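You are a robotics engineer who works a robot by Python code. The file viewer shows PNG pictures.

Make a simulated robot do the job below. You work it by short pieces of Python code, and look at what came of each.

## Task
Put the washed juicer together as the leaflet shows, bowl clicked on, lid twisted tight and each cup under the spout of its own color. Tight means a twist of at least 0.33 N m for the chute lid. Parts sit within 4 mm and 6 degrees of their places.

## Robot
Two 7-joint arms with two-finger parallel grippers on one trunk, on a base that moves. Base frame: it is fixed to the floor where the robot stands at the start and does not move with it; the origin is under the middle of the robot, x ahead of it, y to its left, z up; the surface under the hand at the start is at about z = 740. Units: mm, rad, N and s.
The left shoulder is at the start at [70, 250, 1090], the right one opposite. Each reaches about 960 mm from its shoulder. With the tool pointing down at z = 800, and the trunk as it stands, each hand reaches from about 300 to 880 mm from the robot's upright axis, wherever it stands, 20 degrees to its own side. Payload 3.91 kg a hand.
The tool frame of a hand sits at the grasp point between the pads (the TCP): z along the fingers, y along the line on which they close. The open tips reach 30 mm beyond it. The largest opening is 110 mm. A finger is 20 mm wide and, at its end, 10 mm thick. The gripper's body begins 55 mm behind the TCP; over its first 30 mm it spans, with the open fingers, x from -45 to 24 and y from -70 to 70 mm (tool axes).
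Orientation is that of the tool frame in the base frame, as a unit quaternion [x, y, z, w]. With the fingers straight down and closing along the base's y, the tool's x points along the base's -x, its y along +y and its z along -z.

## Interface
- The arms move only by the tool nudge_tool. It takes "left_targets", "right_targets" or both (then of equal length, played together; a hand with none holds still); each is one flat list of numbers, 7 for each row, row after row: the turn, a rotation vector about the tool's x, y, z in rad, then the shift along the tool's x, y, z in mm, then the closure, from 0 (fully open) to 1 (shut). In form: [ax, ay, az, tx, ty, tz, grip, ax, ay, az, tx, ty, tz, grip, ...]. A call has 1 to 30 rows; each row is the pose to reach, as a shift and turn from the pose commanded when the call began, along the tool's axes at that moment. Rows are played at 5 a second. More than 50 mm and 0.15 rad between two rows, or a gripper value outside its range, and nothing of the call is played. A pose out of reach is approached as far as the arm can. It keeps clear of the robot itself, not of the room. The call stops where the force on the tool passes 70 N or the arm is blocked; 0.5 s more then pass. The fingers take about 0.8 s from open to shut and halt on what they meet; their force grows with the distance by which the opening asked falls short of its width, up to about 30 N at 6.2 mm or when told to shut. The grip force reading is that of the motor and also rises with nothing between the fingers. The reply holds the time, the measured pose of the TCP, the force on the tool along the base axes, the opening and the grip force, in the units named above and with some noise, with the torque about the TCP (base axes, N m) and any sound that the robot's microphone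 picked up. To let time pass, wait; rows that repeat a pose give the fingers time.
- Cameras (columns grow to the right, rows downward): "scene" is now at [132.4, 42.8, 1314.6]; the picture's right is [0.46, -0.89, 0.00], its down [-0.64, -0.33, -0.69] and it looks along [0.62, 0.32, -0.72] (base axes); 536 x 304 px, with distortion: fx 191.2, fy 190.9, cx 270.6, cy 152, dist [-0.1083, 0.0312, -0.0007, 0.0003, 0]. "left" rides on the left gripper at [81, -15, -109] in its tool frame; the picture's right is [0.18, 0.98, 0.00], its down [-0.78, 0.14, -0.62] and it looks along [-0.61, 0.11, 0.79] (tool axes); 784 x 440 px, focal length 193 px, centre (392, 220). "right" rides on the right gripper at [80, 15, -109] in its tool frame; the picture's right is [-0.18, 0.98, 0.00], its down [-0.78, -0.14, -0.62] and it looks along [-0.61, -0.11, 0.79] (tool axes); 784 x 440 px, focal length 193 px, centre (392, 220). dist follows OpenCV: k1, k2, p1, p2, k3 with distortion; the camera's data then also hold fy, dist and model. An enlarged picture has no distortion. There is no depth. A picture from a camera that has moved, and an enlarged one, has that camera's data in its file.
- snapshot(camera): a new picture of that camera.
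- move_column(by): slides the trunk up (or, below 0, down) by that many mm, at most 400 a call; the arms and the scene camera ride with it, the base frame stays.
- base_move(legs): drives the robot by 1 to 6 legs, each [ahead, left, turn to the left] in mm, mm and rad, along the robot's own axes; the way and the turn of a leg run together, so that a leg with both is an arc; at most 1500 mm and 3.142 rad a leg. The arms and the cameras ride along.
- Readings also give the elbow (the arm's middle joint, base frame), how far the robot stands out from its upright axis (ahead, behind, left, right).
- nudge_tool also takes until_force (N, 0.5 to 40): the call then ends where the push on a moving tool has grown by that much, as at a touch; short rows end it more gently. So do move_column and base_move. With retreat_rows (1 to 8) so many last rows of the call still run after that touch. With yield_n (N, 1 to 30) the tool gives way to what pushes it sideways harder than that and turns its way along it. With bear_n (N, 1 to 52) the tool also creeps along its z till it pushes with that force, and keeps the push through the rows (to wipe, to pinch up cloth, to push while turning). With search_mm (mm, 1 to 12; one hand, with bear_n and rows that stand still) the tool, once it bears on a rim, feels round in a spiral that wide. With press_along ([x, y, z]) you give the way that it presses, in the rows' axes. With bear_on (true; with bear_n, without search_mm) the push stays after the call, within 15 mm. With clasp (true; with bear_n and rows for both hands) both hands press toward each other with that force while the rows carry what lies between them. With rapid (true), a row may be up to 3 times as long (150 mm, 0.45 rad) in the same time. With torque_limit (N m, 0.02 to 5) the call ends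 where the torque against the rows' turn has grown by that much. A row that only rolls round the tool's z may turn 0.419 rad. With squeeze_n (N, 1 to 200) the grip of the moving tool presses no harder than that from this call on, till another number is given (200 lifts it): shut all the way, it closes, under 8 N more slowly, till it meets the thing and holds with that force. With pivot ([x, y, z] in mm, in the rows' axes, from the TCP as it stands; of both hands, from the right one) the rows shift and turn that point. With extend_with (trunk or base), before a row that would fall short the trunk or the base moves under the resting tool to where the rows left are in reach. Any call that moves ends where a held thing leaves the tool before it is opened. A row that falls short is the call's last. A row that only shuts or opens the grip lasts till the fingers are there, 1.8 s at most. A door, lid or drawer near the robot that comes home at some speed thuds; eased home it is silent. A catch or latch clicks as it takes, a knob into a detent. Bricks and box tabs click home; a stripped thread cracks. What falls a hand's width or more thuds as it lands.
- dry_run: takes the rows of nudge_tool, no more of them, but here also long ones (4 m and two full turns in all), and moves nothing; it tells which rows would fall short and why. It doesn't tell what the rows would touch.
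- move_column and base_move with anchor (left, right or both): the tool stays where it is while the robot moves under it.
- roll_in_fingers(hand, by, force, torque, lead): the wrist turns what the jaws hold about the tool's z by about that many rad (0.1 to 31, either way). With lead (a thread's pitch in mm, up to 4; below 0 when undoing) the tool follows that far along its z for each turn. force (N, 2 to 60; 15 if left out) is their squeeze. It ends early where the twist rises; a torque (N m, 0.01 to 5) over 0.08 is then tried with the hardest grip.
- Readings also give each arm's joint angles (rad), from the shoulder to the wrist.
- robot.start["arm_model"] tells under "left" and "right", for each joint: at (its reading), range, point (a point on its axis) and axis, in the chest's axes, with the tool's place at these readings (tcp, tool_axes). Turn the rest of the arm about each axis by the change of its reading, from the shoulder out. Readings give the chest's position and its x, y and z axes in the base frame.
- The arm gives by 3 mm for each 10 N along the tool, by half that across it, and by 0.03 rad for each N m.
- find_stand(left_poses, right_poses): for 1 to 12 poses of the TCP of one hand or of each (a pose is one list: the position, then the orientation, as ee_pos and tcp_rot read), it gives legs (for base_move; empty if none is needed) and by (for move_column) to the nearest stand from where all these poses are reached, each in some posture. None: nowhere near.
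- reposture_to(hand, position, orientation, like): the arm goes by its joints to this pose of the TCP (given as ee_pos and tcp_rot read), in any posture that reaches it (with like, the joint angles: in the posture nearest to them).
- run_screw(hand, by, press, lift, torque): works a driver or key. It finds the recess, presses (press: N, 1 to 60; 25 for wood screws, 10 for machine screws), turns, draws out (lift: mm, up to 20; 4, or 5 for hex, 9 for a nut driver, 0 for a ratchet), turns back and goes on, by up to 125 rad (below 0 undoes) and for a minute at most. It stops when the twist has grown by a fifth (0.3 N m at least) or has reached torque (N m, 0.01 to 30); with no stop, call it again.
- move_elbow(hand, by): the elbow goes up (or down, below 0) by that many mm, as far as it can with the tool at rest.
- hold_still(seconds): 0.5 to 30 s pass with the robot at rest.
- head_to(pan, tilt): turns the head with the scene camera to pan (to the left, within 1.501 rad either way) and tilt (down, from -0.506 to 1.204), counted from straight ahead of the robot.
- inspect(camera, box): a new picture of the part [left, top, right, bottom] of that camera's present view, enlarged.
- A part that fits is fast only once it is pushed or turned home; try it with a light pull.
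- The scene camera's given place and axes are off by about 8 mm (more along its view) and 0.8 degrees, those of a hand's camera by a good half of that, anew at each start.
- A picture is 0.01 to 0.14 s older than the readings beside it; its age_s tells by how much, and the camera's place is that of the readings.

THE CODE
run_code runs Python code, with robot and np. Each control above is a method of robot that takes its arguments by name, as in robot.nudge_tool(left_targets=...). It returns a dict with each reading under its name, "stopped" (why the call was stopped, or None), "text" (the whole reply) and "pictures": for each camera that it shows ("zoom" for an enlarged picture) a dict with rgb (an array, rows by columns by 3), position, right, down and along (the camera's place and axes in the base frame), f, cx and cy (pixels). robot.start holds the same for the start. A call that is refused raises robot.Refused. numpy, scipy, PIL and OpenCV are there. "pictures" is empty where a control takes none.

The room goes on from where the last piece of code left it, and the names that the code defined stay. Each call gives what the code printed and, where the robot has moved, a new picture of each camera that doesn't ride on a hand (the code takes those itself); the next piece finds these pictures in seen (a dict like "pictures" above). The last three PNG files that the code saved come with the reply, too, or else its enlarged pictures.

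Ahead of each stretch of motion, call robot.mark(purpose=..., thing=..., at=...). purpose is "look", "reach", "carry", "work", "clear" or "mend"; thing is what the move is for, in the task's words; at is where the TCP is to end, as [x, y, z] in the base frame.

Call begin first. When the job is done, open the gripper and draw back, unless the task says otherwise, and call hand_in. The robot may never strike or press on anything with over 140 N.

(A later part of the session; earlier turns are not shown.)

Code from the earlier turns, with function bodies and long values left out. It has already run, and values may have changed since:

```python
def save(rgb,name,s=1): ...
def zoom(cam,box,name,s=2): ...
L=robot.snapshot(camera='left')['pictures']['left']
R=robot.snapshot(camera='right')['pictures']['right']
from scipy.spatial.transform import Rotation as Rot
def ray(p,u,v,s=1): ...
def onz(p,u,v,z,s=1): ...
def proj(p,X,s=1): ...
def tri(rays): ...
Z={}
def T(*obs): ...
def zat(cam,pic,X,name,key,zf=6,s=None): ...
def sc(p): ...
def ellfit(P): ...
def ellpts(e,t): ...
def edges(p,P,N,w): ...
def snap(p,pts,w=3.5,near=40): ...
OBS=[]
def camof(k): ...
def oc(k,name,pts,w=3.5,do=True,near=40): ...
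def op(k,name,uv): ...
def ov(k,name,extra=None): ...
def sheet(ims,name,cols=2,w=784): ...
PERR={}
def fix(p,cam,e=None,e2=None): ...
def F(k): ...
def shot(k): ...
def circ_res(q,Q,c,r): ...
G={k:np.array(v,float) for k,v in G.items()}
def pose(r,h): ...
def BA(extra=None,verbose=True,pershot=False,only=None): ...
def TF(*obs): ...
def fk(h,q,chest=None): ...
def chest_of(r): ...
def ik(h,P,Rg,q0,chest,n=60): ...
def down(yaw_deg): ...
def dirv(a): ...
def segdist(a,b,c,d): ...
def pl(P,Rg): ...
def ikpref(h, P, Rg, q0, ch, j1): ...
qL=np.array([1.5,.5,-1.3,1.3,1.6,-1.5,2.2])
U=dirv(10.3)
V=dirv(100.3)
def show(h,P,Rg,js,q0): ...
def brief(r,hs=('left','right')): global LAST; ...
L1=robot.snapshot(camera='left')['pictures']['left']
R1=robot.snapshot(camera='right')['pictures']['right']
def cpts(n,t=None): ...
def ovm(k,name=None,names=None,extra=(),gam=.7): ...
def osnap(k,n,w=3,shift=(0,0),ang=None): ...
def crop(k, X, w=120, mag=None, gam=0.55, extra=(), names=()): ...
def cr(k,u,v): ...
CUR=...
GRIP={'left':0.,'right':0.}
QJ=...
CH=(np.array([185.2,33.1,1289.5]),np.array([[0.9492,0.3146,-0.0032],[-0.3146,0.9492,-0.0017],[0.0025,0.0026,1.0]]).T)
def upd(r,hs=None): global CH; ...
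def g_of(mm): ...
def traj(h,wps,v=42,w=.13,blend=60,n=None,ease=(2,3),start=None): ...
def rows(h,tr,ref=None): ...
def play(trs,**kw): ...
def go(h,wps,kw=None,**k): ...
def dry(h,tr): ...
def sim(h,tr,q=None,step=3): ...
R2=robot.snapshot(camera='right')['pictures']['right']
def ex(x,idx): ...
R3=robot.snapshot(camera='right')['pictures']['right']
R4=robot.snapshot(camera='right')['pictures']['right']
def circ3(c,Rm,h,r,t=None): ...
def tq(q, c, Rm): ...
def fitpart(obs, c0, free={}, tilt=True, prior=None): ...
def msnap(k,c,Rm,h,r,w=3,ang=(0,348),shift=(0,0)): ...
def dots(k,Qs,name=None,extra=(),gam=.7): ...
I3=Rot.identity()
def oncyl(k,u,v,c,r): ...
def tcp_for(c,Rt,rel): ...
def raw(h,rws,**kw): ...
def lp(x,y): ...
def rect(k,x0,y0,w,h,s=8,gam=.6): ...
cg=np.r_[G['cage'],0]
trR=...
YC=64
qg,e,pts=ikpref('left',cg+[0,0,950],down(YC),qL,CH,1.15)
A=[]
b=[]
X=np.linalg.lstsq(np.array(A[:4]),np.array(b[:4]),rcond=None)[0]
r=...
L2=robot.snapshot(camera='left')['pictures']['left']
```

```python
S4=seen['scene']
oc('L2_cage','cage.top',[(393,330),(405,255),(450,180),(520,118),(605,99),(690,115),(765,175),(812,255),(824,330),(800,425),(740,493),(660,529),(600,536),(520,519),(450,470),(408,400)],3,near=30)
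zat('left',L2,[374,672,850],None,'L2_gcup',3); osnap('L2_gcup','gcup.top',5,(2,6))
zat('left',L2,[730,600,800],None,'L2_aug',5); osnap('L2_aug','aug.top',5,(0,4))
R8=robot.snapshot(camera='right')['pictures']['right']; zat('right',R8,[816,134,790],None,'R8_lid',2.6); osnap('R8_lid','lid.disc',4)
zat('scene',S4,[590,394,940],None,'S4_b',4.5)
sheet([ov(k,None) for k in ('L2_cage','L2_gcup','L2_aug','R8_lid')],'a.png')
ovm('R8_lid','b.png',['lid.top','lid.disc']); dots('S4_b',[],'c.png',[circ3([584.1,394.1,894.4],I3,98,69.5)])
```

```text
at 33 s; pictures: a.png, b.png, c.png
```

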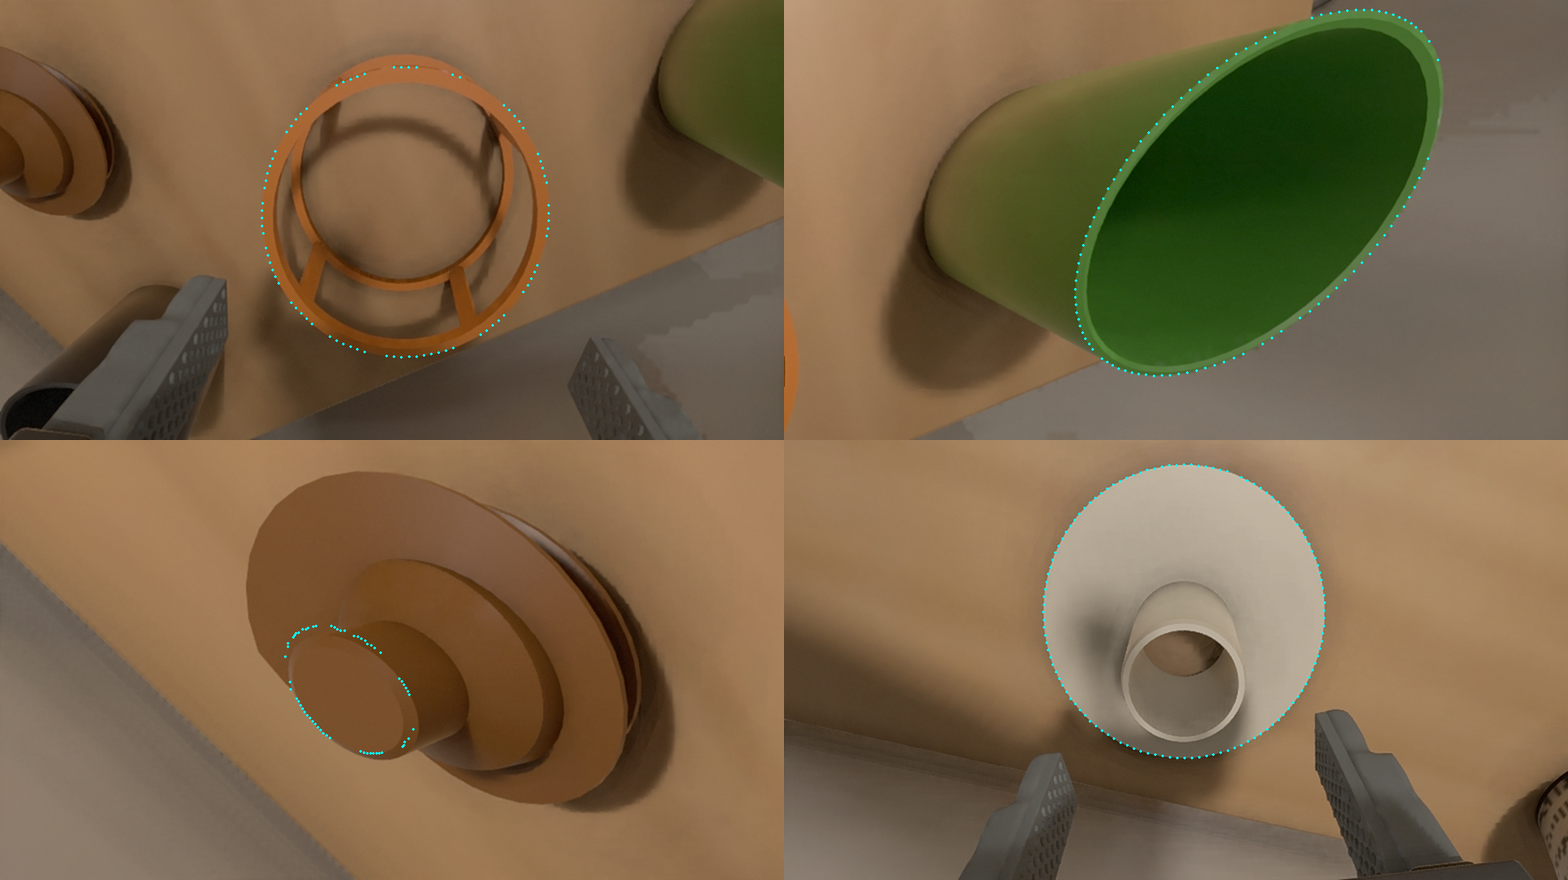

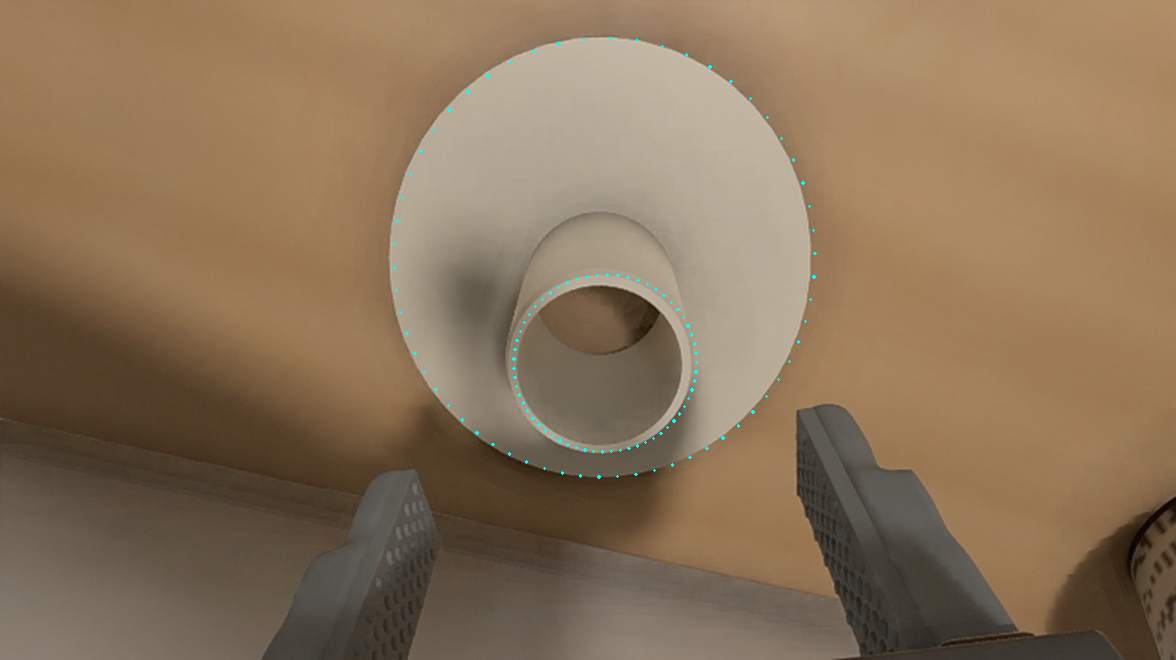

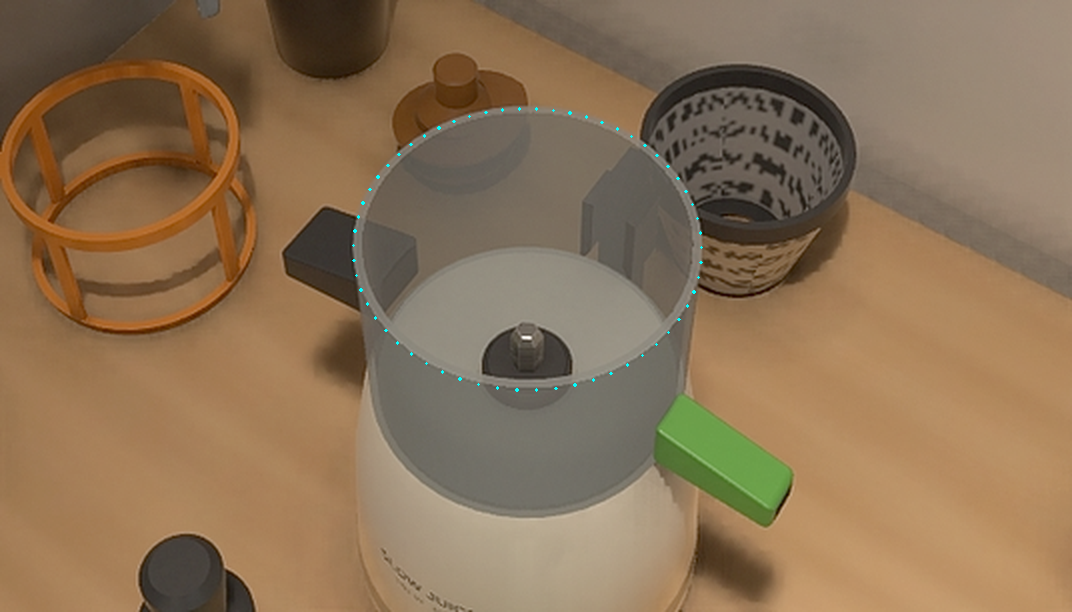

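```python
OBS[:]=[o for o in OBS if (o[0],o[1]) not in [('L2_aug','aug.top'),('Sback','kcup.top'),('L1_cage','cage.top')]]
osnap('R8_lid','lid.top',2,(-3,0))
G['lid.in']=np.array([824.3,23.3]); oc('R8_lid','lid.in',[(517,365),(528,325),(560,295),(600,285),(645,297),(673,327),(682,365),(672,405),(640,436),(600,445),(558,433),(528,405)],2)
BA(ex,pershot=True)
for k,v in PERR.items(): print(k[0],np.array(k[1:4]),v)
def rad(k,pts,c,z): return [round(float(np.linalg.norm(onz(F(k),u,v,z,sc(Z[k]))[:2]-c[:2])),1) for u,v in pts]
print('cage inner',rad('L2_cage',[(412,320),(605,125),(805,320),(500,165),(720,158)],G['cage'],G['cage.top'][0]))
print('sieve inner',rad('R1_sieve',[(474,400),(690,190),(560,232),(812,315),(595,522)],G['sieve'],G['sieve.top'][0]),'hole',rad('R1_sieve',[(508,295),(625,275),(555,346),(580,225)],G['sieve'],743.5),'floor',rad('R1_sieve',[(659,265),(545,377)],G['sieve'],744))
for u,v,z in [(477,368,746),(685,402,746),(459,452,820),(703,487,820)]:
    X=onz(F('L2_cage'),u,v,z,1.5)[:2]-G['cage']; print(np.hypot(*X).round(1),np.degrees(np.arctan2(X[1],X[0])).round(1))
# finger profile from the left camera
p0,R0=pose(robot.start,'left'); q=tq(F('L_fm'),p0,R0)
for uv in [(704,166),(662,157),(600,154),(575,168),(520,240),(483,300),(390,309),(335,370),(283,450),(200,528),(90,658)]:
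    o,d=ray(q,*uv,1.5); print(uv,o+d*(10-o[0])/d[0])
```

```text
abc [ 9.6 55.9 30.2] +- [0.1 0.3 0.7]
aug [730.6 600.7] +- [0.5 0.4]
aug.top [821.6  13. ] +- [1.1 0.1]
base [584.4 394.2] +- [0.4 0.3]
base.top [894.4  69.1] +- [1.  0.1]
bowl [ 845.7 -126.4] +- [0.6 0.3]
bowl.hole [741.5  20.1] +- [1.1 0.1]
bowl.in [838.8  66. ] +- [1.  0.1]
bowl.top [838.8  69.5] +- [1.  0.1]
cage [556.4 683.4] +- [0.4 0.5]
cage.top [829.6  64.8] +- [1.1 0.1]
fun [425.1 263.9] +- [0.4 0.3]
fun.hole [759.9  23.4] +- [1.1 0.1]
fun.top [784.8  58. ] +- [1.1 0.1]
gcup [374. 672.] +- [0.4 0.4]
gcup.top [864.8  42.9] +- [1.  0.1]
kcup [741.1 732.9] +- [0.5 0.5]
kcup.top [864.5  42.9] +- [1.1 0.1]
lid [816.2 133.5] +- [0.5 0.3]
lid.disc [755.2  74.1] +- [1.1 0.1]
lid.in [824.4  23.4] +- [1.1 0.1]
lid.top [824.2  26. ] +- [1.  0.1]
ptop [425.  442.5 864.2] +- [0.5 0.4 1.4]
sieve [799.4 440.9] +- [0.5 0.4]
sieve.top [833.3  58.5] +- [1.1 0.1]
tip [584.3 394.2 928.1] +- [0.4 0.3 1. ]
scene [ 4.8 -3.3 -9.3 -1.1 -8.5  6.2] +- [0.7 0.7 0.8 1.  1.1 0.8]
left [-5.3  2.   2.5  9.2 -3.1  8.4] +- [0.2 0.5 0.9 1.1 1.  0.9]
right [-4.5  0.3 -4.4 -6.9  0.  -6.8] +- [0.2 0.5 0.9 0.9 0.8 0.8]
[('S_top', 'base.top', 0.21), ('L_top', 'base.top', 0.2), ('R_top', 'base.top', 0.2), ('S_fun', 'fun.top', 0.09), ('L_fun', 'fun.top', 0.25), ('S_fun', 'fun.hole', 0.21), ('L_fun', 'fun.hole', 0.23), ('S_cage', 'cage.top', 0.1), ('L_cage', 'cage.top', 0.26), ('S_top', 'sieve.top', 0.12), ('R_sieve', 'sieve.top', 0.19), ('L_gcup', 'gcup.top', 0.26), ('Rbowl', 'bowl.top', 0.17), ('Rbowl', 'bowl.hole', 0.44), ('Rlid', 'lid.top', 0.19), ('Rlid', 'lid.disc', 0.13), ('S1_bowl', 'bowl.top', 0.15), ('S1_lid', 'lid.disc', 0.19), ('S1_base', 'base.top', 0.13), ('S1_aug', 'cage.top', 0.16), ('R1_lid', 'lid.disc', 0.22), ('R1_base',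 'base.top', 0.16), ('R1_bowl', 'bowl.top', 0.21), ('L1_base', 'base.top', 0.15), ('L1_gcup', 'gcup.top', 0.23), ('L1_lid', 'lid.disc', 0.17), ('R1_aug', 'kcup.top', 0.19), ('L1_aug', 'kcup.top', 0.25), ('R1_sieve', 'sieve.top', 0.17), ('S1_base', 'sieve.top', 0.12), ('R1_aug', 'aug.top', 0.17), ('L1_aug', 'aug.top', 0.22), ('S1_aug', 'aug.top', 0.22), ('R2_bowl', 'bowl.top', 0.33), ('R2_bowl', 'bowl.in', 0.31), ('R2_bowl', 'bowl.hole', 0.57), ('R2_lid', 'lid.disc', 0.2), ('L2_cage', 'cage.top', 0.27), ('L2_gcup', 'gcup.top', 0.27), ('R8_lid', 'lid.disc', 0.19), ('R8_lid', 'lid.top', 0.18), ('R8_lid', 'lid.in', 0.13), ('S_top', 'tip', array([0.3, 0.7])), ('L_top', 'tip', array([0.3, 0.4])), ('R_top', 'tip', array([-0.1,  0.4])), ('S_push', 'ptop', array([-0.8,  0.7])), ('L_push', 'ptop', array([-0.2,  0.4])), ('R1_base', 'tip', array([0.5, 0.2])), ('L_fm', array([0.5, 2.2])), ('L_fm', array([-0.4,  0.2])), ('L_fp', array([-0.4, -1.9])), ('L_fp', array([0.3, 0.8])), ('R_fm', array([-0.4,  1.9])), ('R_fm', array([-0.5,  0.2])), ('R_fp', array([-0.5, -1.8])), ('R_fp', array([-0. , -0.4])), ('S_fleft', array([-0.1,  0.9])), ('S_fleft', array([0. , 0.3])), ('S_fright', array([-0.1,  0.8])), ('S_fright', array([-0.1, -0. ])), ('S_fright', array([-0.2, -0.6]))]
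L [ 324.  450. 1200.] [ 0.2  0.2  0.   0.7 -0.4  1.1]
L [ 350.  560. 1400.] [-0.1 -0.2  0.3  0.2  0.1 -1.4]
R [ 498.   20. 1210.] [-0.2  0.1  0.3 -0.7 -0.5  0.5]
R [ 650.  204. 1410.] [-0.1  0.2  0.   0.2  0.2 -0.9]
S [ 132.   43. 1315.] [-0.2 -0.1  0.3  0.3  0.1 -0.2]
S [ 295.  112. 1514.] [ 0.3  0.1 -0.1  0.3 -0.4 -0.2]
R [ 773. -188. 1017.] [ 0.5 -0.4  0.1  0.6  0.4 -0.1]
L [ 534.  605. 1059.] [-0.1 -1.2 -0.7 -1.9 -0.1 -0.5]
R [ 741.  102. 1028.] [-0.3  1.1 -0.5  0.8 -0.1  0.4]
cage inner [59.1, 59.6, 59.5, 58.4, 59.7]
sieve inner [53.1, 53.4, 53.7, 53.9, 52.9] hole [21.1, 20.8, 21.1, 21.3] floor [32.7, 32.5]
63.0 16.9
61.3 109.7
62.6 19.9
61.6 108.3
(704, 166) [ 10.  -55.4  29.3]
(662, 157) [ 10.  -58.9  29.8]
(600, 154) [ 10.  -63.6  28.6]
(575, 168) [ 10.  -64.6  25.5]
(520, 240) [ 10.  -64.6  12.6]
(483, 300) [ 10.  -64.1   3.4]
(390, 309) [ 10.  -69.2   0.4]
(335, 370) [ 10.  -69.5  -7.9]
(283, 450) [ 10.  -68.7 -17.2]
(200, 528) [ 10.  -69.6 -25.6]
(90, 658) [ 10.  -69.6 -37.2]
at 33 s; pictures: none, as the robot has not moved
```

```python
cg=np.r_[G['cage'],0]+[0,-0.0,0]
cgl=cg-np.r_[PERR[shot('L2_cage')][:2],0]*0.7; print(cgl)
GRIP['left']=g_of(72)
tr=traj('left',[(cgl+[0,0,818],down(YC),g_of(72))],v=26,ease=(3,2))
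tr+=[(tr[-1][0],tr[-1][1],g_of(x)) for x in (84,90,98)]
r=play({'left':tr})
L3=robot.snapshot(camera='left')['pictures']['left']; Z['L3']=L3
ovm('L3','a.png',['cage.top'])
```

```text
[556.4 684.2   0. ]
left p [555.3 684.8 818.8] yaw 64.0 z [0.002, -0.003, -1.0] F [0.0, 0.4, -0.3] T [0.02, 0.02, 0.01] gap 90.6 0.0 
    q [0.93, 1.08, -1.41, 1.38, 1.34, -1.11, 1.13] elbow [220.9, 668.4, 1180.5]
stopped None t 40.6 chest [186.3, 32.1, 1298.6] {'left_mean force': [-0.01, 0.03, -0.45], 'right_mean force': [0.0, 0.12, -0.05], "left joints allow a turn about the tool's z of": [4.014, -1.92]}
at 41 s; pictures: scene, a.png
```

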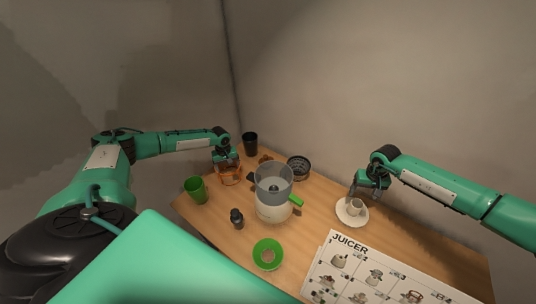

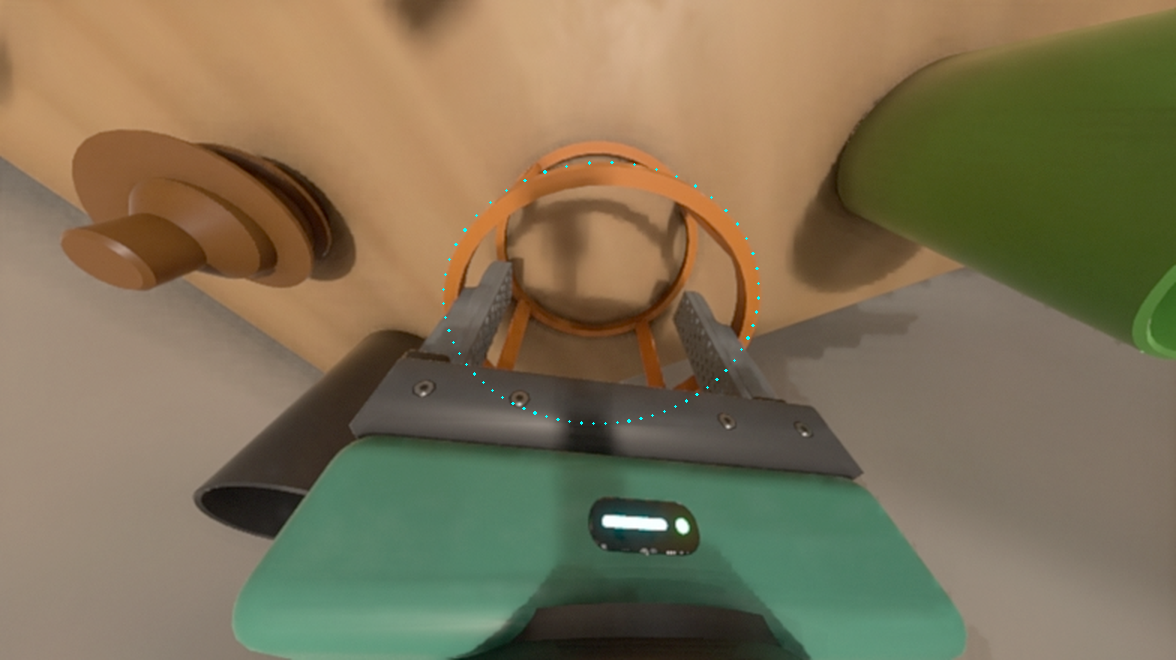

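```python
robot.mark(purpose='carry',thing='wiper cage',at=[584.3,394.2,977])
p0,R0=CUR['left']; relC0=R0.inv().apply(np.array([556.4,684.2,740.5])-p0)
r=go('left',[(p0+[0,0,45],None)],v=22,ease=(2,1))
L4=robot.snapshot(camera='left')['pictures']['left']; Z['L4']=L4
p0,R0=CUR['left']
dots('L4',[],'a.png',[circ3(p0+R0.apply(relC0),I3,89.1,64.8),circ3(p0+R0.apply(relC0),I3,0,64)])
```

```text
left p [555.7 685.9 863.4] yaw 64.2 z [0.002, -0.003, -1.0] F [0.6, 1.1, 0.0] T [0.02, -0.01, 0.02] gap 90.6 0.0 
    q [0.99, 1.13, -1.41, 1.46, 1.36, -1.18, 1.15] elbow [209.5, 673.0, 1200.3]
stopped None t 42.0 chest [187.5, 33.4, 1300.6] {"left joints allow a turn about the tool's z of": [4.014, -1.745]}
at 42 s; pictures: scene, a.png
```

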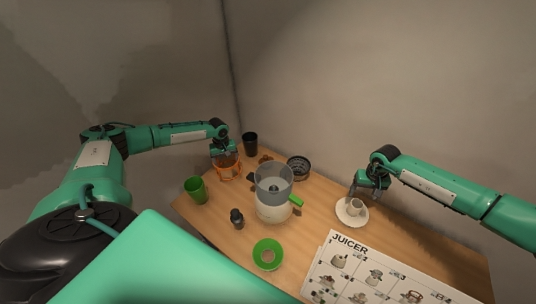

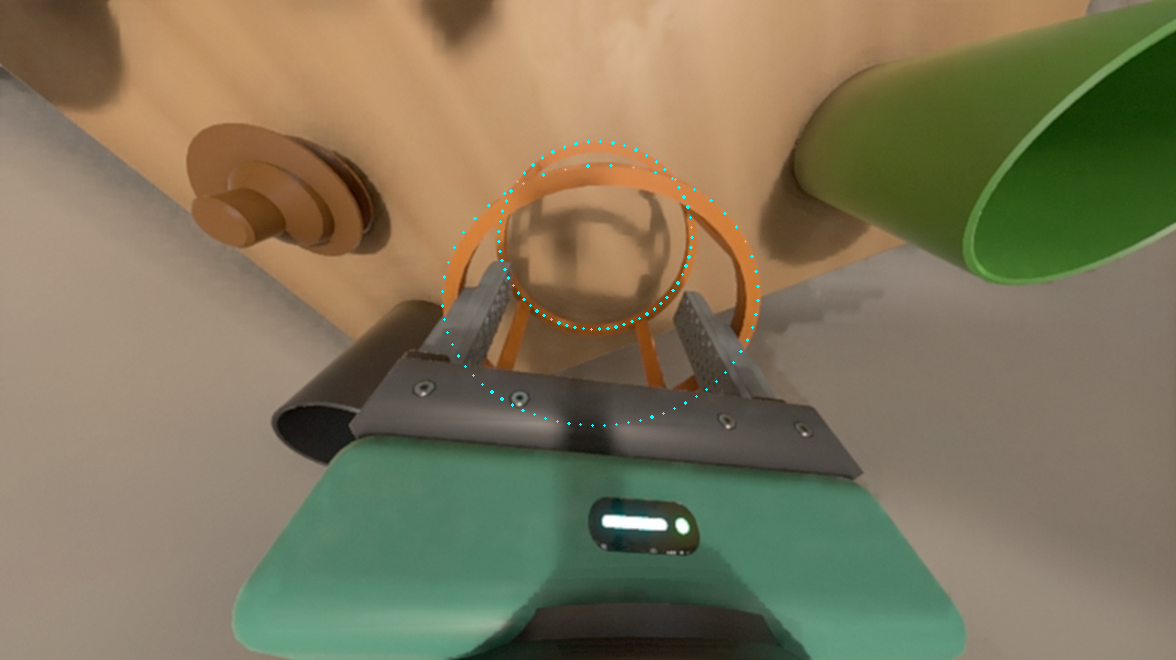

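```python
ba=np.r_[G['base'],0]
Rt=down(YC-5.8)
Pt=tcp_for([584.3,394.2,1002],Rt,relC0); print(Pt)
tr=traj('left',[([560,660,1105],down(YC-2)),(Pt+[0,0,22],Rt),(Pt,Rt)],v=34,blend=[120,25],ease=(2,4))
dry('left',tr)
r=play({'left':tr})
L5=robot.snapshot(camera='left')['pictures']['left']; Z['L5']=L5
p0,R0=CUR['left']; cC=p0+R0.apply(relC0); print(cC)
cBowl=np.array([584.3,394.2,894.4])
zat('left',L5,[584,394,1015],None,'L5_c',2.3)
dots('L5_c',[],'a.png',[circ3(cC,I3,89.1,64.8),circ3(cC,I3,0,64.8),circ3(cBowl,I3,98.3,69.5)])
```

```text
[ 583.4  394.6 1080.3]
18 rows; every row is in reach
left p [ 584.   392.1 1080.7] yaw 58.3 z [-0.0, 0.009, -1.0] F [-0.3, 0.1, -0.2] T [0.0, 0.01, -0.02] gap 90.6 0.2 
    q [1.3, 0.88, -1.32, 2.09, 1.43, -1.7, 1.87] elbow [323.6, 652.9, 1230.7]
stopped None t 48.2 chest [188.0, 31.6, 1299.5] {"left joints allow a turn about the tool's z of": [4.887, -1.047]}
[ 584.9  392.4 1002.4]
at 48 s; pictures: scene, a.png
```

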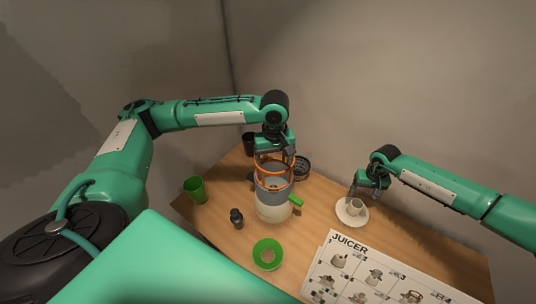

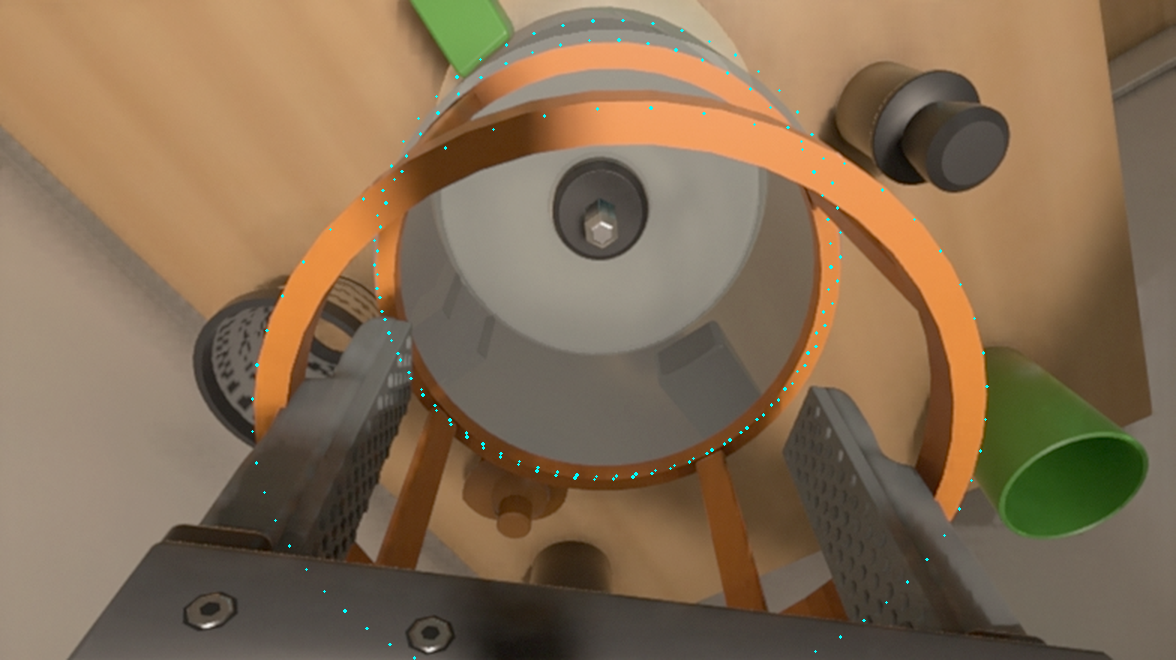

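```python
S5=seen['scene']
zat('scene',S5,[584,394,1020],None,'S5_c',5)
dots('S5_c',[],'a.png',[circ3(cC,I3,89.1,64.8),circ3(cC,I3,0,64.8),circ3(cBowl,I3,98.3,69.5)])
zat('left',L5,[584,394,928],None,'L5_t',6); dots('L5_t',[],'b.png',[G['tip']])
Qt=snap(Z['L5_c'],[(256,405),(275,310),(330,228),(410,160),(500,121),(620,100),(740,120),(850,170),(940,255),(985,370),(975,460),(955,505)],3,near=50)
Qf=snap(Z['L5_c'],[(440,205),(455,265),(495,320),(550,348),(600,354),(660,340),(720,300),(757,240),(766,185)],3)
Qb=snap(Z['L5_c'],[(402,275),(412,225),(420,372),(460,425),(520,456),(600,466),(680,454),(745,420),(795,360),(815,280),(808,210)],3)
dots('L5_c',[Qt,Qf,Qb],'c.png')
```

```text
at 51 s; pictures: a.png, b.png, c.png
```

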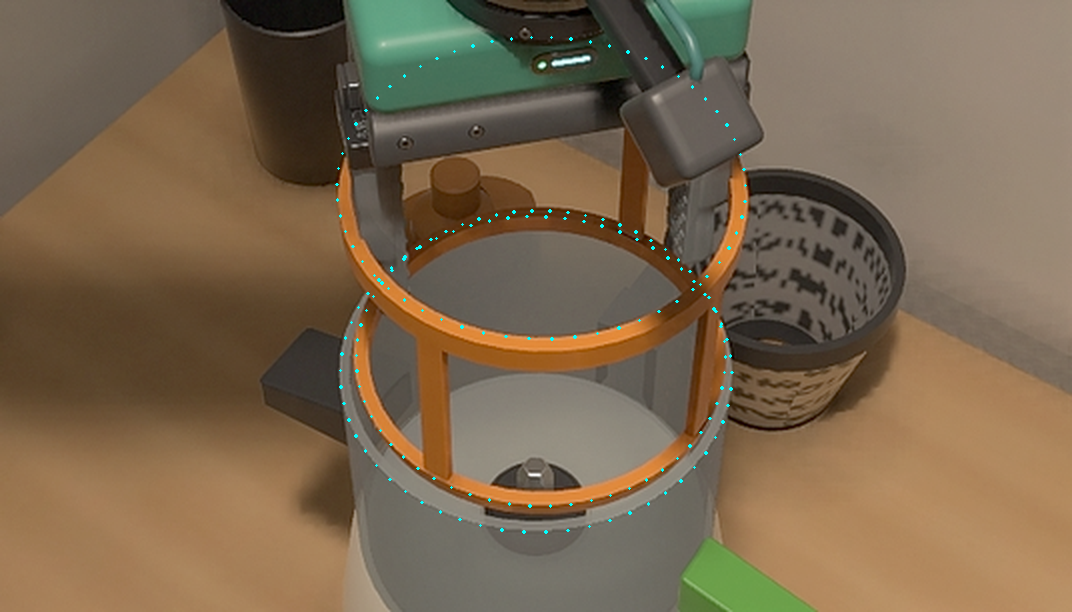

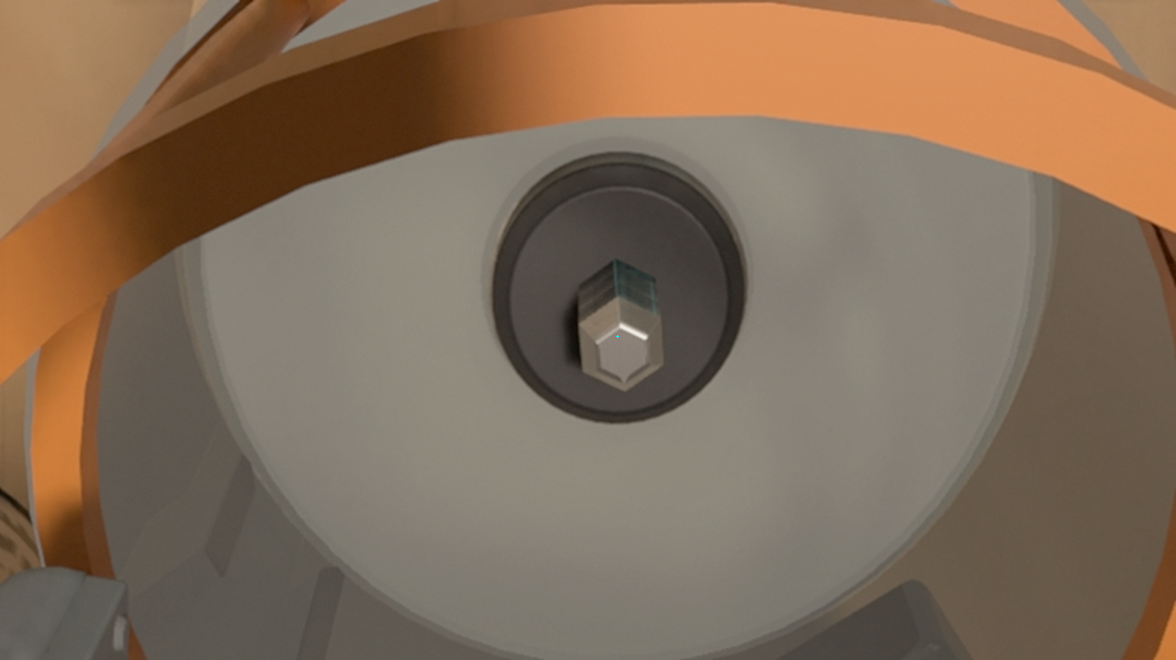

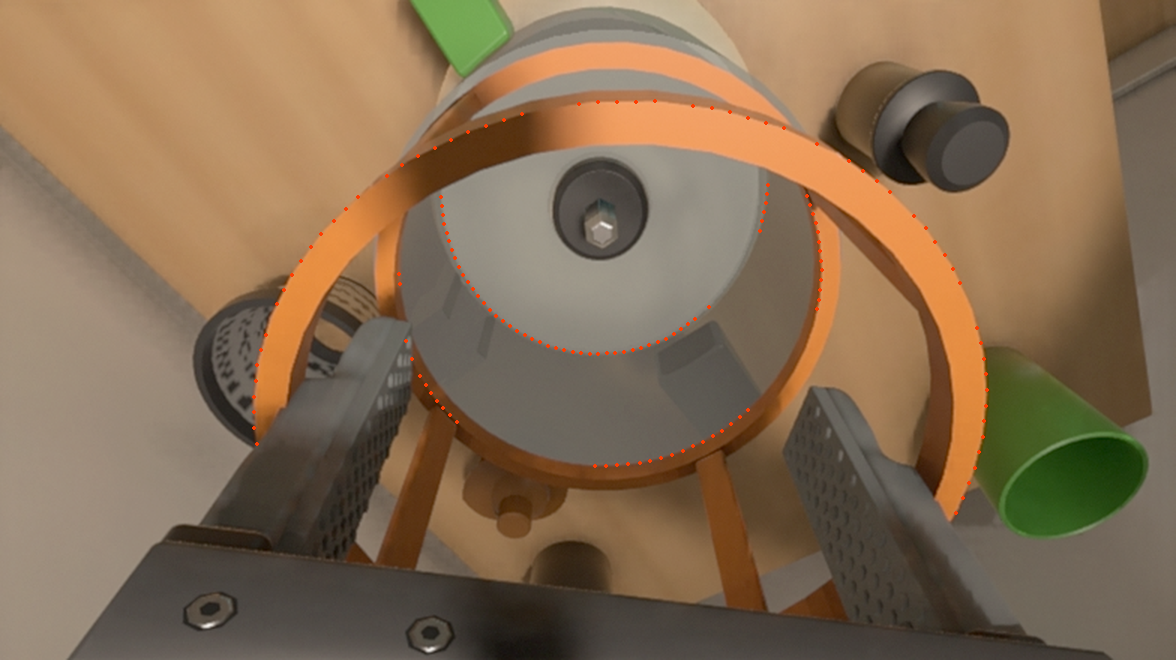

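```python
r=robot.snapshot(camera='left'); print(r.keys()); L6=r['pictures']['left']; print(L6['position'],L5['position'],(L6['along']-L5['along'])*1000)
zat('left',L5,[584,394,1015],None,'L6_c',2.3); zat('scene',S5,[584,394,1020],None,'S6_c',5); zat('left',L5,[584,394,928],None,'L6_t',6)
print(np.abs(Z['L6_c']['rgb'].astype(int)-Z['L5_c']['rgb']).mean())
Qt=snap(Z['L6_c'],[(256,405),(275,310),(330,228),(410,160),(500,121),(620,100),(740,120),(850,170),(940,255),(985,370),(975,460),(955,505)],3,near=50)
Qb=snap(Z['L6_c'],[(420,372),(460,425),(520,456),(600,466),(680,454),(745,420),(795,360),(815,290)],3)
Qb2=snap(Z['L6_c'],[(375,270),(378,240),(500,65),(560,47),(620,42),(700,58),(750,85),(840,255),(832,330),(805,385)],2.5,near=25)
Qst=snap(Z['S6_c'],[(338,190),(350,240),(385,287),(450,326),(540,339),(620,328),(690,290),(735,240),(748,195)],2)
Qsb=snap(Z['S6_c'],[(357,370),(365,410),(395,455),(470,497),(540,506),(610,496),(680,455),(712,410)],2)
Qsr=msnap('S6_c',cBowl,I3,98.3,69.5,2,ang=(130,330))
sheet([dots('L6_c',[Qt,Qb,Qb2]),dots('S6_c',[Qst,Qsb,Qsr])],'a.png',1,1072)
cC2,RC2=fitpart([('L6_c',Qt,89.1,64.8),('L6_c',Qb,0,'ri'),('L6_c',Qb2,'hb','ro'),('S6_c',Qst,89.1,64.8),('S6_c',Qsb,'hb','ro')],cC,{'ri':58.5,'ro':63,'hb':6})
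fitpart([('S6_c',Qsr,98.3,69.5)],cBowl,tilt=False)
fitpart([('L5_c',Qf,3,66)],cBowl,tilt=False)
print(onz(F('L5_t'),622,351,928.1,1.5)); dots('L6_t',[],'b.png',[G['tip']])
```

```text
dict_keys(['stopped', 'text', 'taken', 'pictures'])
[ 553.9  315.5 1187.3] [ 555.1  315.1 1187.3] [ 1.1 -0.6 -0.2]
3.921362863327149
c [ 583.2  393.1 1001.9] +- [0.1 0.1 0.1] tilt mrad [10.9  7.9] +- [1.6 1.2] {'ri': (np.float64(61.7), np.float64(0.1)), 'ro': (np.float64(65.1), np.float64(0.1)), 'hb': (np.float64(3.7), np.float64(0.3))} [0.74, 3.38, 1.21, 2.13, 1.82]
c [583.7 393.8 896.7] +- [0.5 0.5 1.2] tilt mrad [ 0. -0.] +- [0. 0.] {} [0.1]
c [583.  393.7 901.7] +- [0.2 0.4 0.7] tilt mrad [-0. -0.] +- [0. 0.] {} [0.68]
[584.4 396.4 928.1]
at 53 s; pictures: a.png, b.png
```

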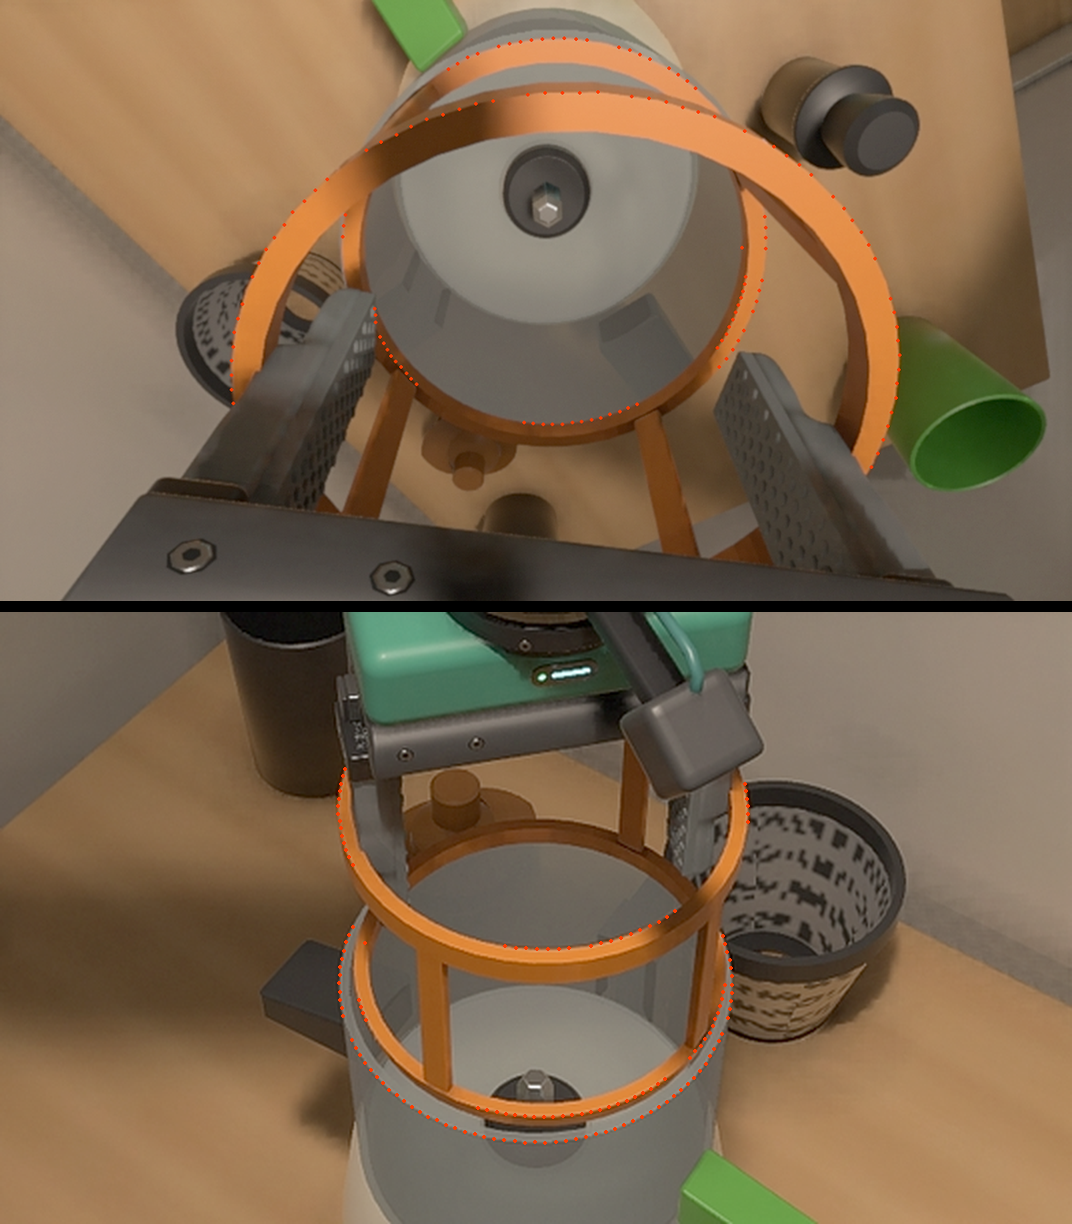

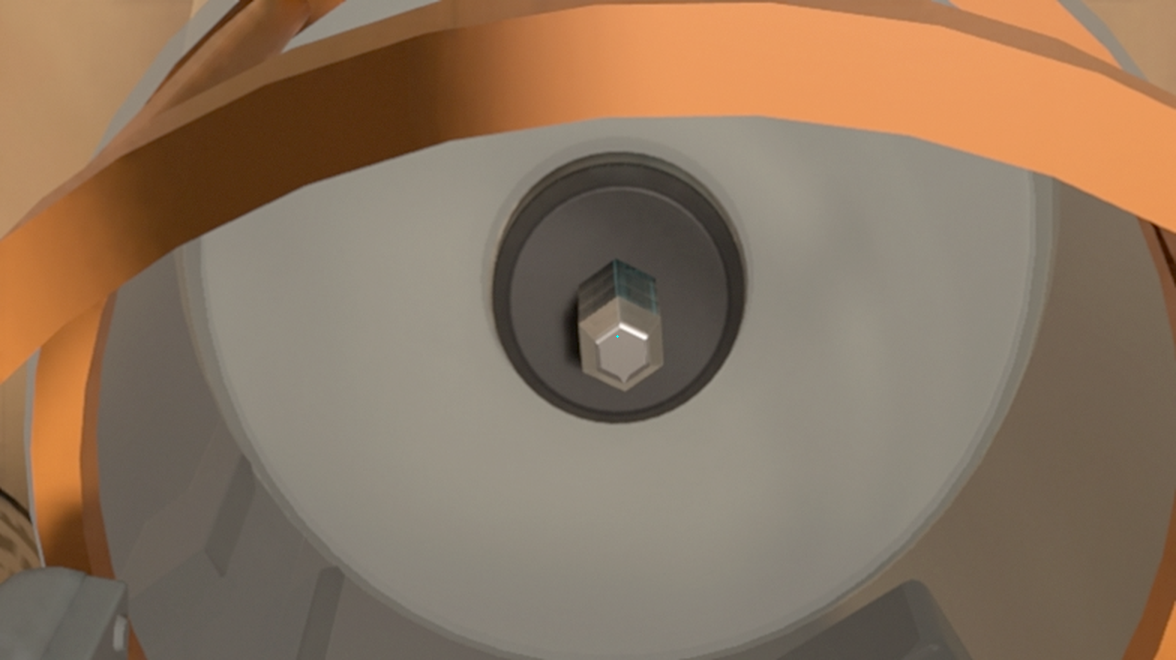

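```python
def camT(p):
    A=np.stack([p['right'],p['down'],p['along']],1).astype(float); return np.array(p['position'],float),Rot.from_matrix(A)
HE={}
for h,pic in (('left',L),('right',R)):
    p0,R0=pose(robot.start,h); pc_,Rc=camT(pic); HE[h]=(R0.inv().apply(pc_-p0),R0.inv()*Rc); print(h,HE[h][0])
def now(h):
    pic=robot.snapshot(camera=h)['pictures'][h]; pc_,Rc=camT(pic); Rt_=Rc*HE[h][1].inv(); P=pc_-Rt_.apply(HE[h][0])
    z=Rt_.apply([0,0,1]);x=Rt_.apply([1,0,0]); print('now',h,P,'yaw %.1f'%np.degrees(np.arctan2(-x[1],-x[0])),z.round(3).tolist()); CUR[h]=(P,Rt_); return pic
now('left'); p0,R0=CUR['left']; cC=p0+R0.apply(relC0); print(cC)
def esnap(k,c,Rm,h,r,ang,w=2.5,n=24):
    t=np.radians(np.linspace(ang[0],ang[1],n)); q=F(k); P=proj(q,circ3(c,Rm,h,r,t)); T_=proj(q,circ3(c,Rm,h,r,t+.01))-P; T_/=np.linalg.norm(T_,axis=1)[:,None]
    H,W=Z[k]['rgb'].shape[:2]; ok=(P[:,0]>4)&(P[:,0]<W-4)&(P[:,1]>4)&(P[:,1]<H-4)
    Q,st=edges(Z[k],P[ok],np.c_[-T_[ok,1],T_[ok,0]],w); return Q[st>0]
def arc(k,pts,w=2.5,step=8):
    s=sc(Z[k]); P=np.array(pts,float)/s
    from scipy.interpolate import splprep,splev
    tck,_=splprep(P.T,k=min(2,len(P)-1),s=0); n=max(4,int(np.sum(np.linalg.norm(np.diff(P,axis=0),axis=1))/step)); u=np.linspace(0,1,n)
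    X=np.array(splev(u,tck)).T; D=np.array(splev(u,tck,der=1)).T; D/=np.linalg.norm(D,axis=1)[:,None]
    Q,st=edges(Z[k],X,np.c_[-D[:,1],D[:,0]],w); return Q[st>0]
o=[('L6_c',Qt,89.1,64.8),
('L6_c',arc('L6_c',[(470,428),(520,456),(600,466),(680,454)]),0,'ri'),
('L6_c',arc('L6_c',[(735,427),(795,358),(816,280)]),0,'ri'),
('L6_c',arc('L6_c',[(399,300),(399,250),(405,222)]),0,'ri'),
('L6_c',arc('L6_c',[(530,86),(615,69),(700,86)]),'hb','ri'),
('L6_c',arc('L6_c',[(520,58),(615,42),(720,67)],2),0,'ro'),
('S6_c',arc('S6_c',[(420,262),(475,238),(545,230),(610,240),(660,262)],2),0,'ri'),
('S6_c',arc('S6_c',[(465,478),(540,493),(610,481),(670,445)],2),'hb','ri'),
('S6_c',arc('S6_c',[(372,340),(373,385),(400,430)],2),'hb','ri'),
('S6_c',arc('S6_c',[(430,330),(480,337),(540,339),(600,333)],1.5)[:0],89.1,64.8),
('S6_c',arc('S6_c',[(420,290),(480,317),(540,323),(610,314),(660,293)],2),89.1,'rti'),
('L6_c',arc('L6_c',[(420,196),(500,160),(620,144),(740,163),(810,194)],3),89.1,'rti')]
o=[a for a in o if len(a[1])]
sheet([dots(k,[a[1] for a in o if a[0]==k]) for k in ('L6_c','S6_c')],'a.png',1,1072)
cC2,RC2=fitpart(o,cC,{'ri':58.5,'ro':63,'hb':6,'rti':59.4})
Qlr=arc('L6_c',[(545,39),(605,30),(680,40)],2.5)
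Qboss=snap(Z['L6_t'],[(493,290),(515,215),(565,167),(620,153),(680,170),(728,220),(746,290),(725,365),(675,410),(615,423),(550,403),(508,355)],3)
fitpart([('S6_c',Qsr,98.3,69.5),('L6_c',Qlr,98.3,69.5)],cBowl,tilt=False)
print(tri([ray(F('L6_t'),622,351,1.5),ray(F('S6_c'),535,466,2)]))
```

```text
left [  81.6  -14.3 -107.5]
right [  80.1   16.2 -111.1]
now left [ 584.2  393.4 1080.3] yaw 58.5 [-0.001, 0.008, -1.0]
[ 585.   393.5 1002. ]
c [ 583.7  392.5 1001.9] +- [0.1 0.1 0.1] tilt mrad [4.1 0.9] +- [0.7 1.3] {'ri': (np.float64(59.1), np.float64(0.1)), 'ro': (np.float64(64.2), np.float64(0.1)), 'hb': (np.float64(1.6), np.float64(0.3)), 'rti': (np.float64(59.9), np.float64(0.0))} [0.62, 0.5, 2.66, 0.58, 0.62, 3.16, 0.74, 0.48, 3.61, 0.53]
c [585.7 396.3 891.6] +- [0.1 0.1 0.3] tilt mrad [ 0. -0.] +- [0. 0.] {} [0.66, 0.67]
(array([584.9, 396.3, 925.8]), [0.8, 0.8])
at 55 s; pictures: a.png
```

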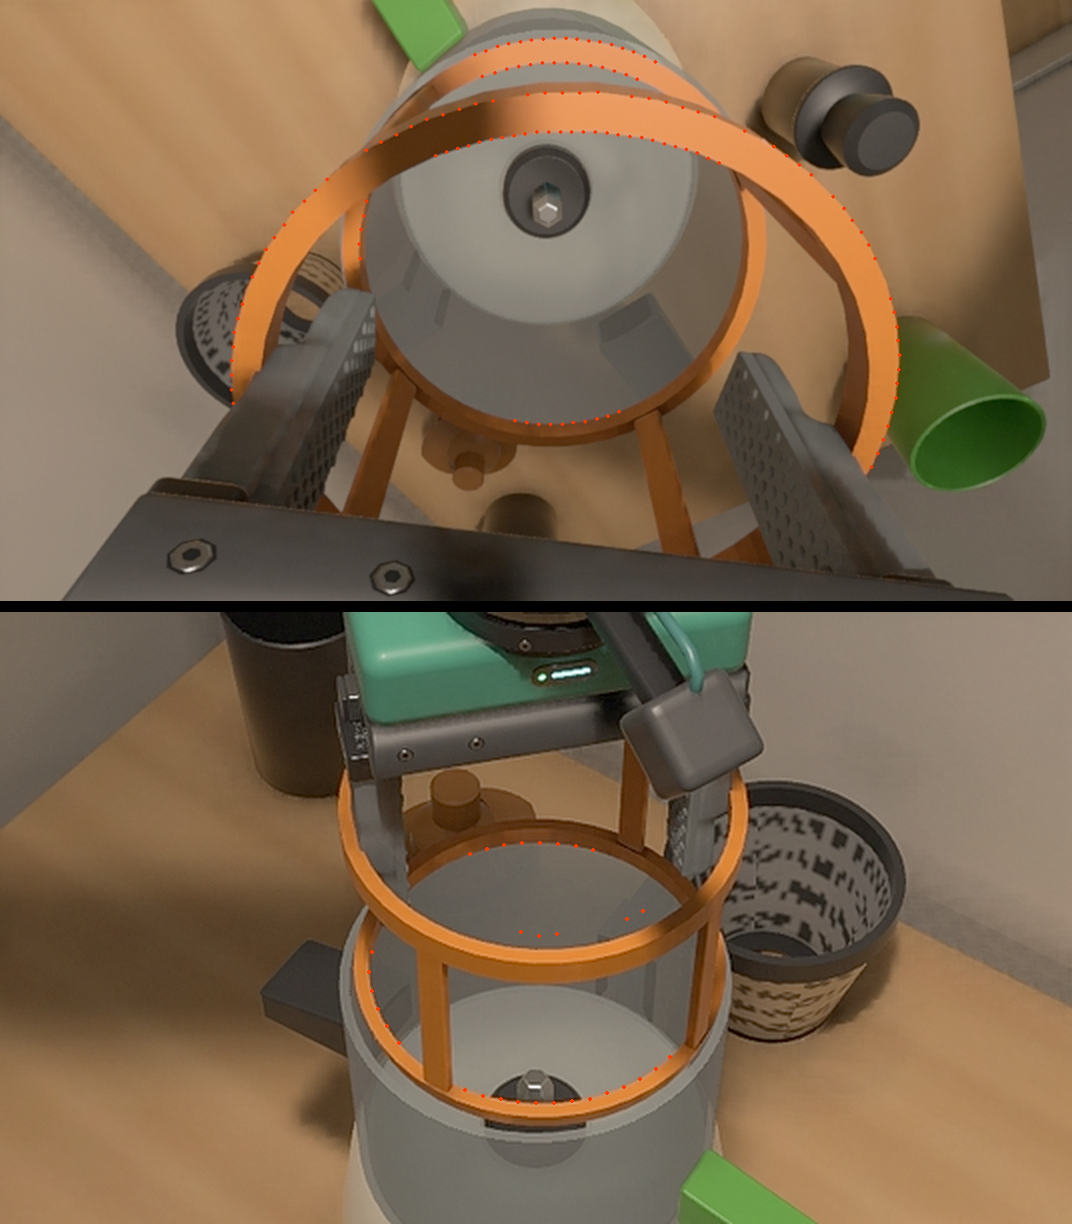

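```python
for n,pic,ee in [('L',L,[405.6,464.0,1092.6]),('L1',L1,[420.9,597.9,1292.6]),('L2',L2,[555.6,682.6,948.9]),('L3',L3,[555.3,684.8,818.8]),('L4',L4,[555.7,685.9,863.4]),('L5',L5,[584,392.1,1080.7]),
                 ('R',R,[577.7,3.2,1098.5]),('R1',R1,[728.9,214.5,1298.5]),('R2',R2,[855,-194.5,907.6]),('R3',R3,[853,-195.8,822]),('R4',R4,[586.5,327,1055.8]),('R5',Z['R5_f'],[588.9,327.2,987.9]),('R6',Z['R6_f'],[585.9,326.4,978.2]),('R7',Z['R7_f'],[585.9,326.4,978.2]),('R8',R8,[815,135.4,916.9])]:
    h=camof(n); pc_,Rc=camT(pic); Rt_=Rc*HE[h][1].inv(); print(n,Rt_.inv().apply(pc_-ee),Rt_.apply([0,0,1]).round(4).tolist())
for k in ('L5','L5_c','L5_t','L6_c','L6_t'): print(k,Z[k]['position'],Z[k]['along'].round(4).tolist())
for i in range(3):
    p=robot.snapshot(camera='left')['pictures']['left']; print(p['position'],p['along'].round(4).tolist(),p['age_s'])
for k in ('S1_base','S2_b','S4_b','S5_c','S6_c'): print(k,Z[k]['position'],Z[k]['along'].round(4).tolist())
```

```text
L [  81.6  -14.3 -107.5] [-0.002, -0.002, -1.0]
L1 [  80.   -14.1 -107. ] [-0.001, -0.004, -1.0]
L2 [  79.3  -14.4 -110.2] [0.0005, -0.0013, -1.0]
L3 [  80.3  -15.4 -109.6] [0.0037, -0.0048, -1.0]
L4 [  80.3  -14.8 -109. ] [0.0045, -0.003, -1.0]
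L5 [  80.1  -14.9 -107.2] [-0.0022, 0.0081, -1.0]
R [  80.1   16.2 -111.1] [-0.002, -0.002, -1.0]
R1 [  78.3   15.  -111.7] [-0.0023, -0.0044, -1.0]
R2 [  81.    14.8 -109.2] [-0.0037, -0.0019, -1.0]
R3 [  79.2   16.4 -110.4] [0.0004, 0.0001, -1.0]
R4 [  79.8   15.2 -110.3] [-0.0014, 0.0027, -1.0]
R5 [  80.5   16.3 -110.8] [-0.0008, -0.0035, -1.0]
R6 [  79.7   16.2 -109.6] [-0.0011, 0.0005, -1.0]
R7 [  79.7   16.3 -109.6] [-0.0011, 0.0005, -1.0]
R8 [  80.3   14.6 -110.7] [-0.0025, -0.0048, -1.0]
L5 [ 555.1  315.1 1187.3] [0.2212, 0.5805, -0.7836]
L5_c [ 555.1  315.1 1187.3] [0.2212, 0.5805, -0.7836]
L5_t [ 553.9  315.5 1187.3] [0.2224, 0.5799, -0.7838]
L6_c [ 553.9  315.5 1187.3] [0.2223, 0.5799, -0.7838]
L6_t [ 553.9  315.5 1187.3] [0.2223, 0.5799, -0.7838]
[ 553.9  315.5 1187.3] [0.2223, 0.5799, -0.7838] 0.037
[ 553.9  315.5 1187.3] [0.2223, 0.5799, -0.7838] 0.034
[ 553.9  315.5 1187.3] [0.2223, 0.5799, -0.7838] 0.03
S1_base [ 295.2  112.1 1514.1] [0.4845, 0.4977, -0.7195]
S2_b [ 295.   113.  1524.7] [0.4845, 0.4972, -0.7197]
S4_b [ 296.4  111.8 1527.3] [0.4839, 0.4977, -0.7198]
S5_c [ 297.   110.9 1524.1] [0.4836, 0.4982, -0.7197]
S6_c [ 297.   110.9 1524.1] [0.4836, 0.4982, -0.7197]
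at 57 s; pictures: none, as the robot has not moved
```

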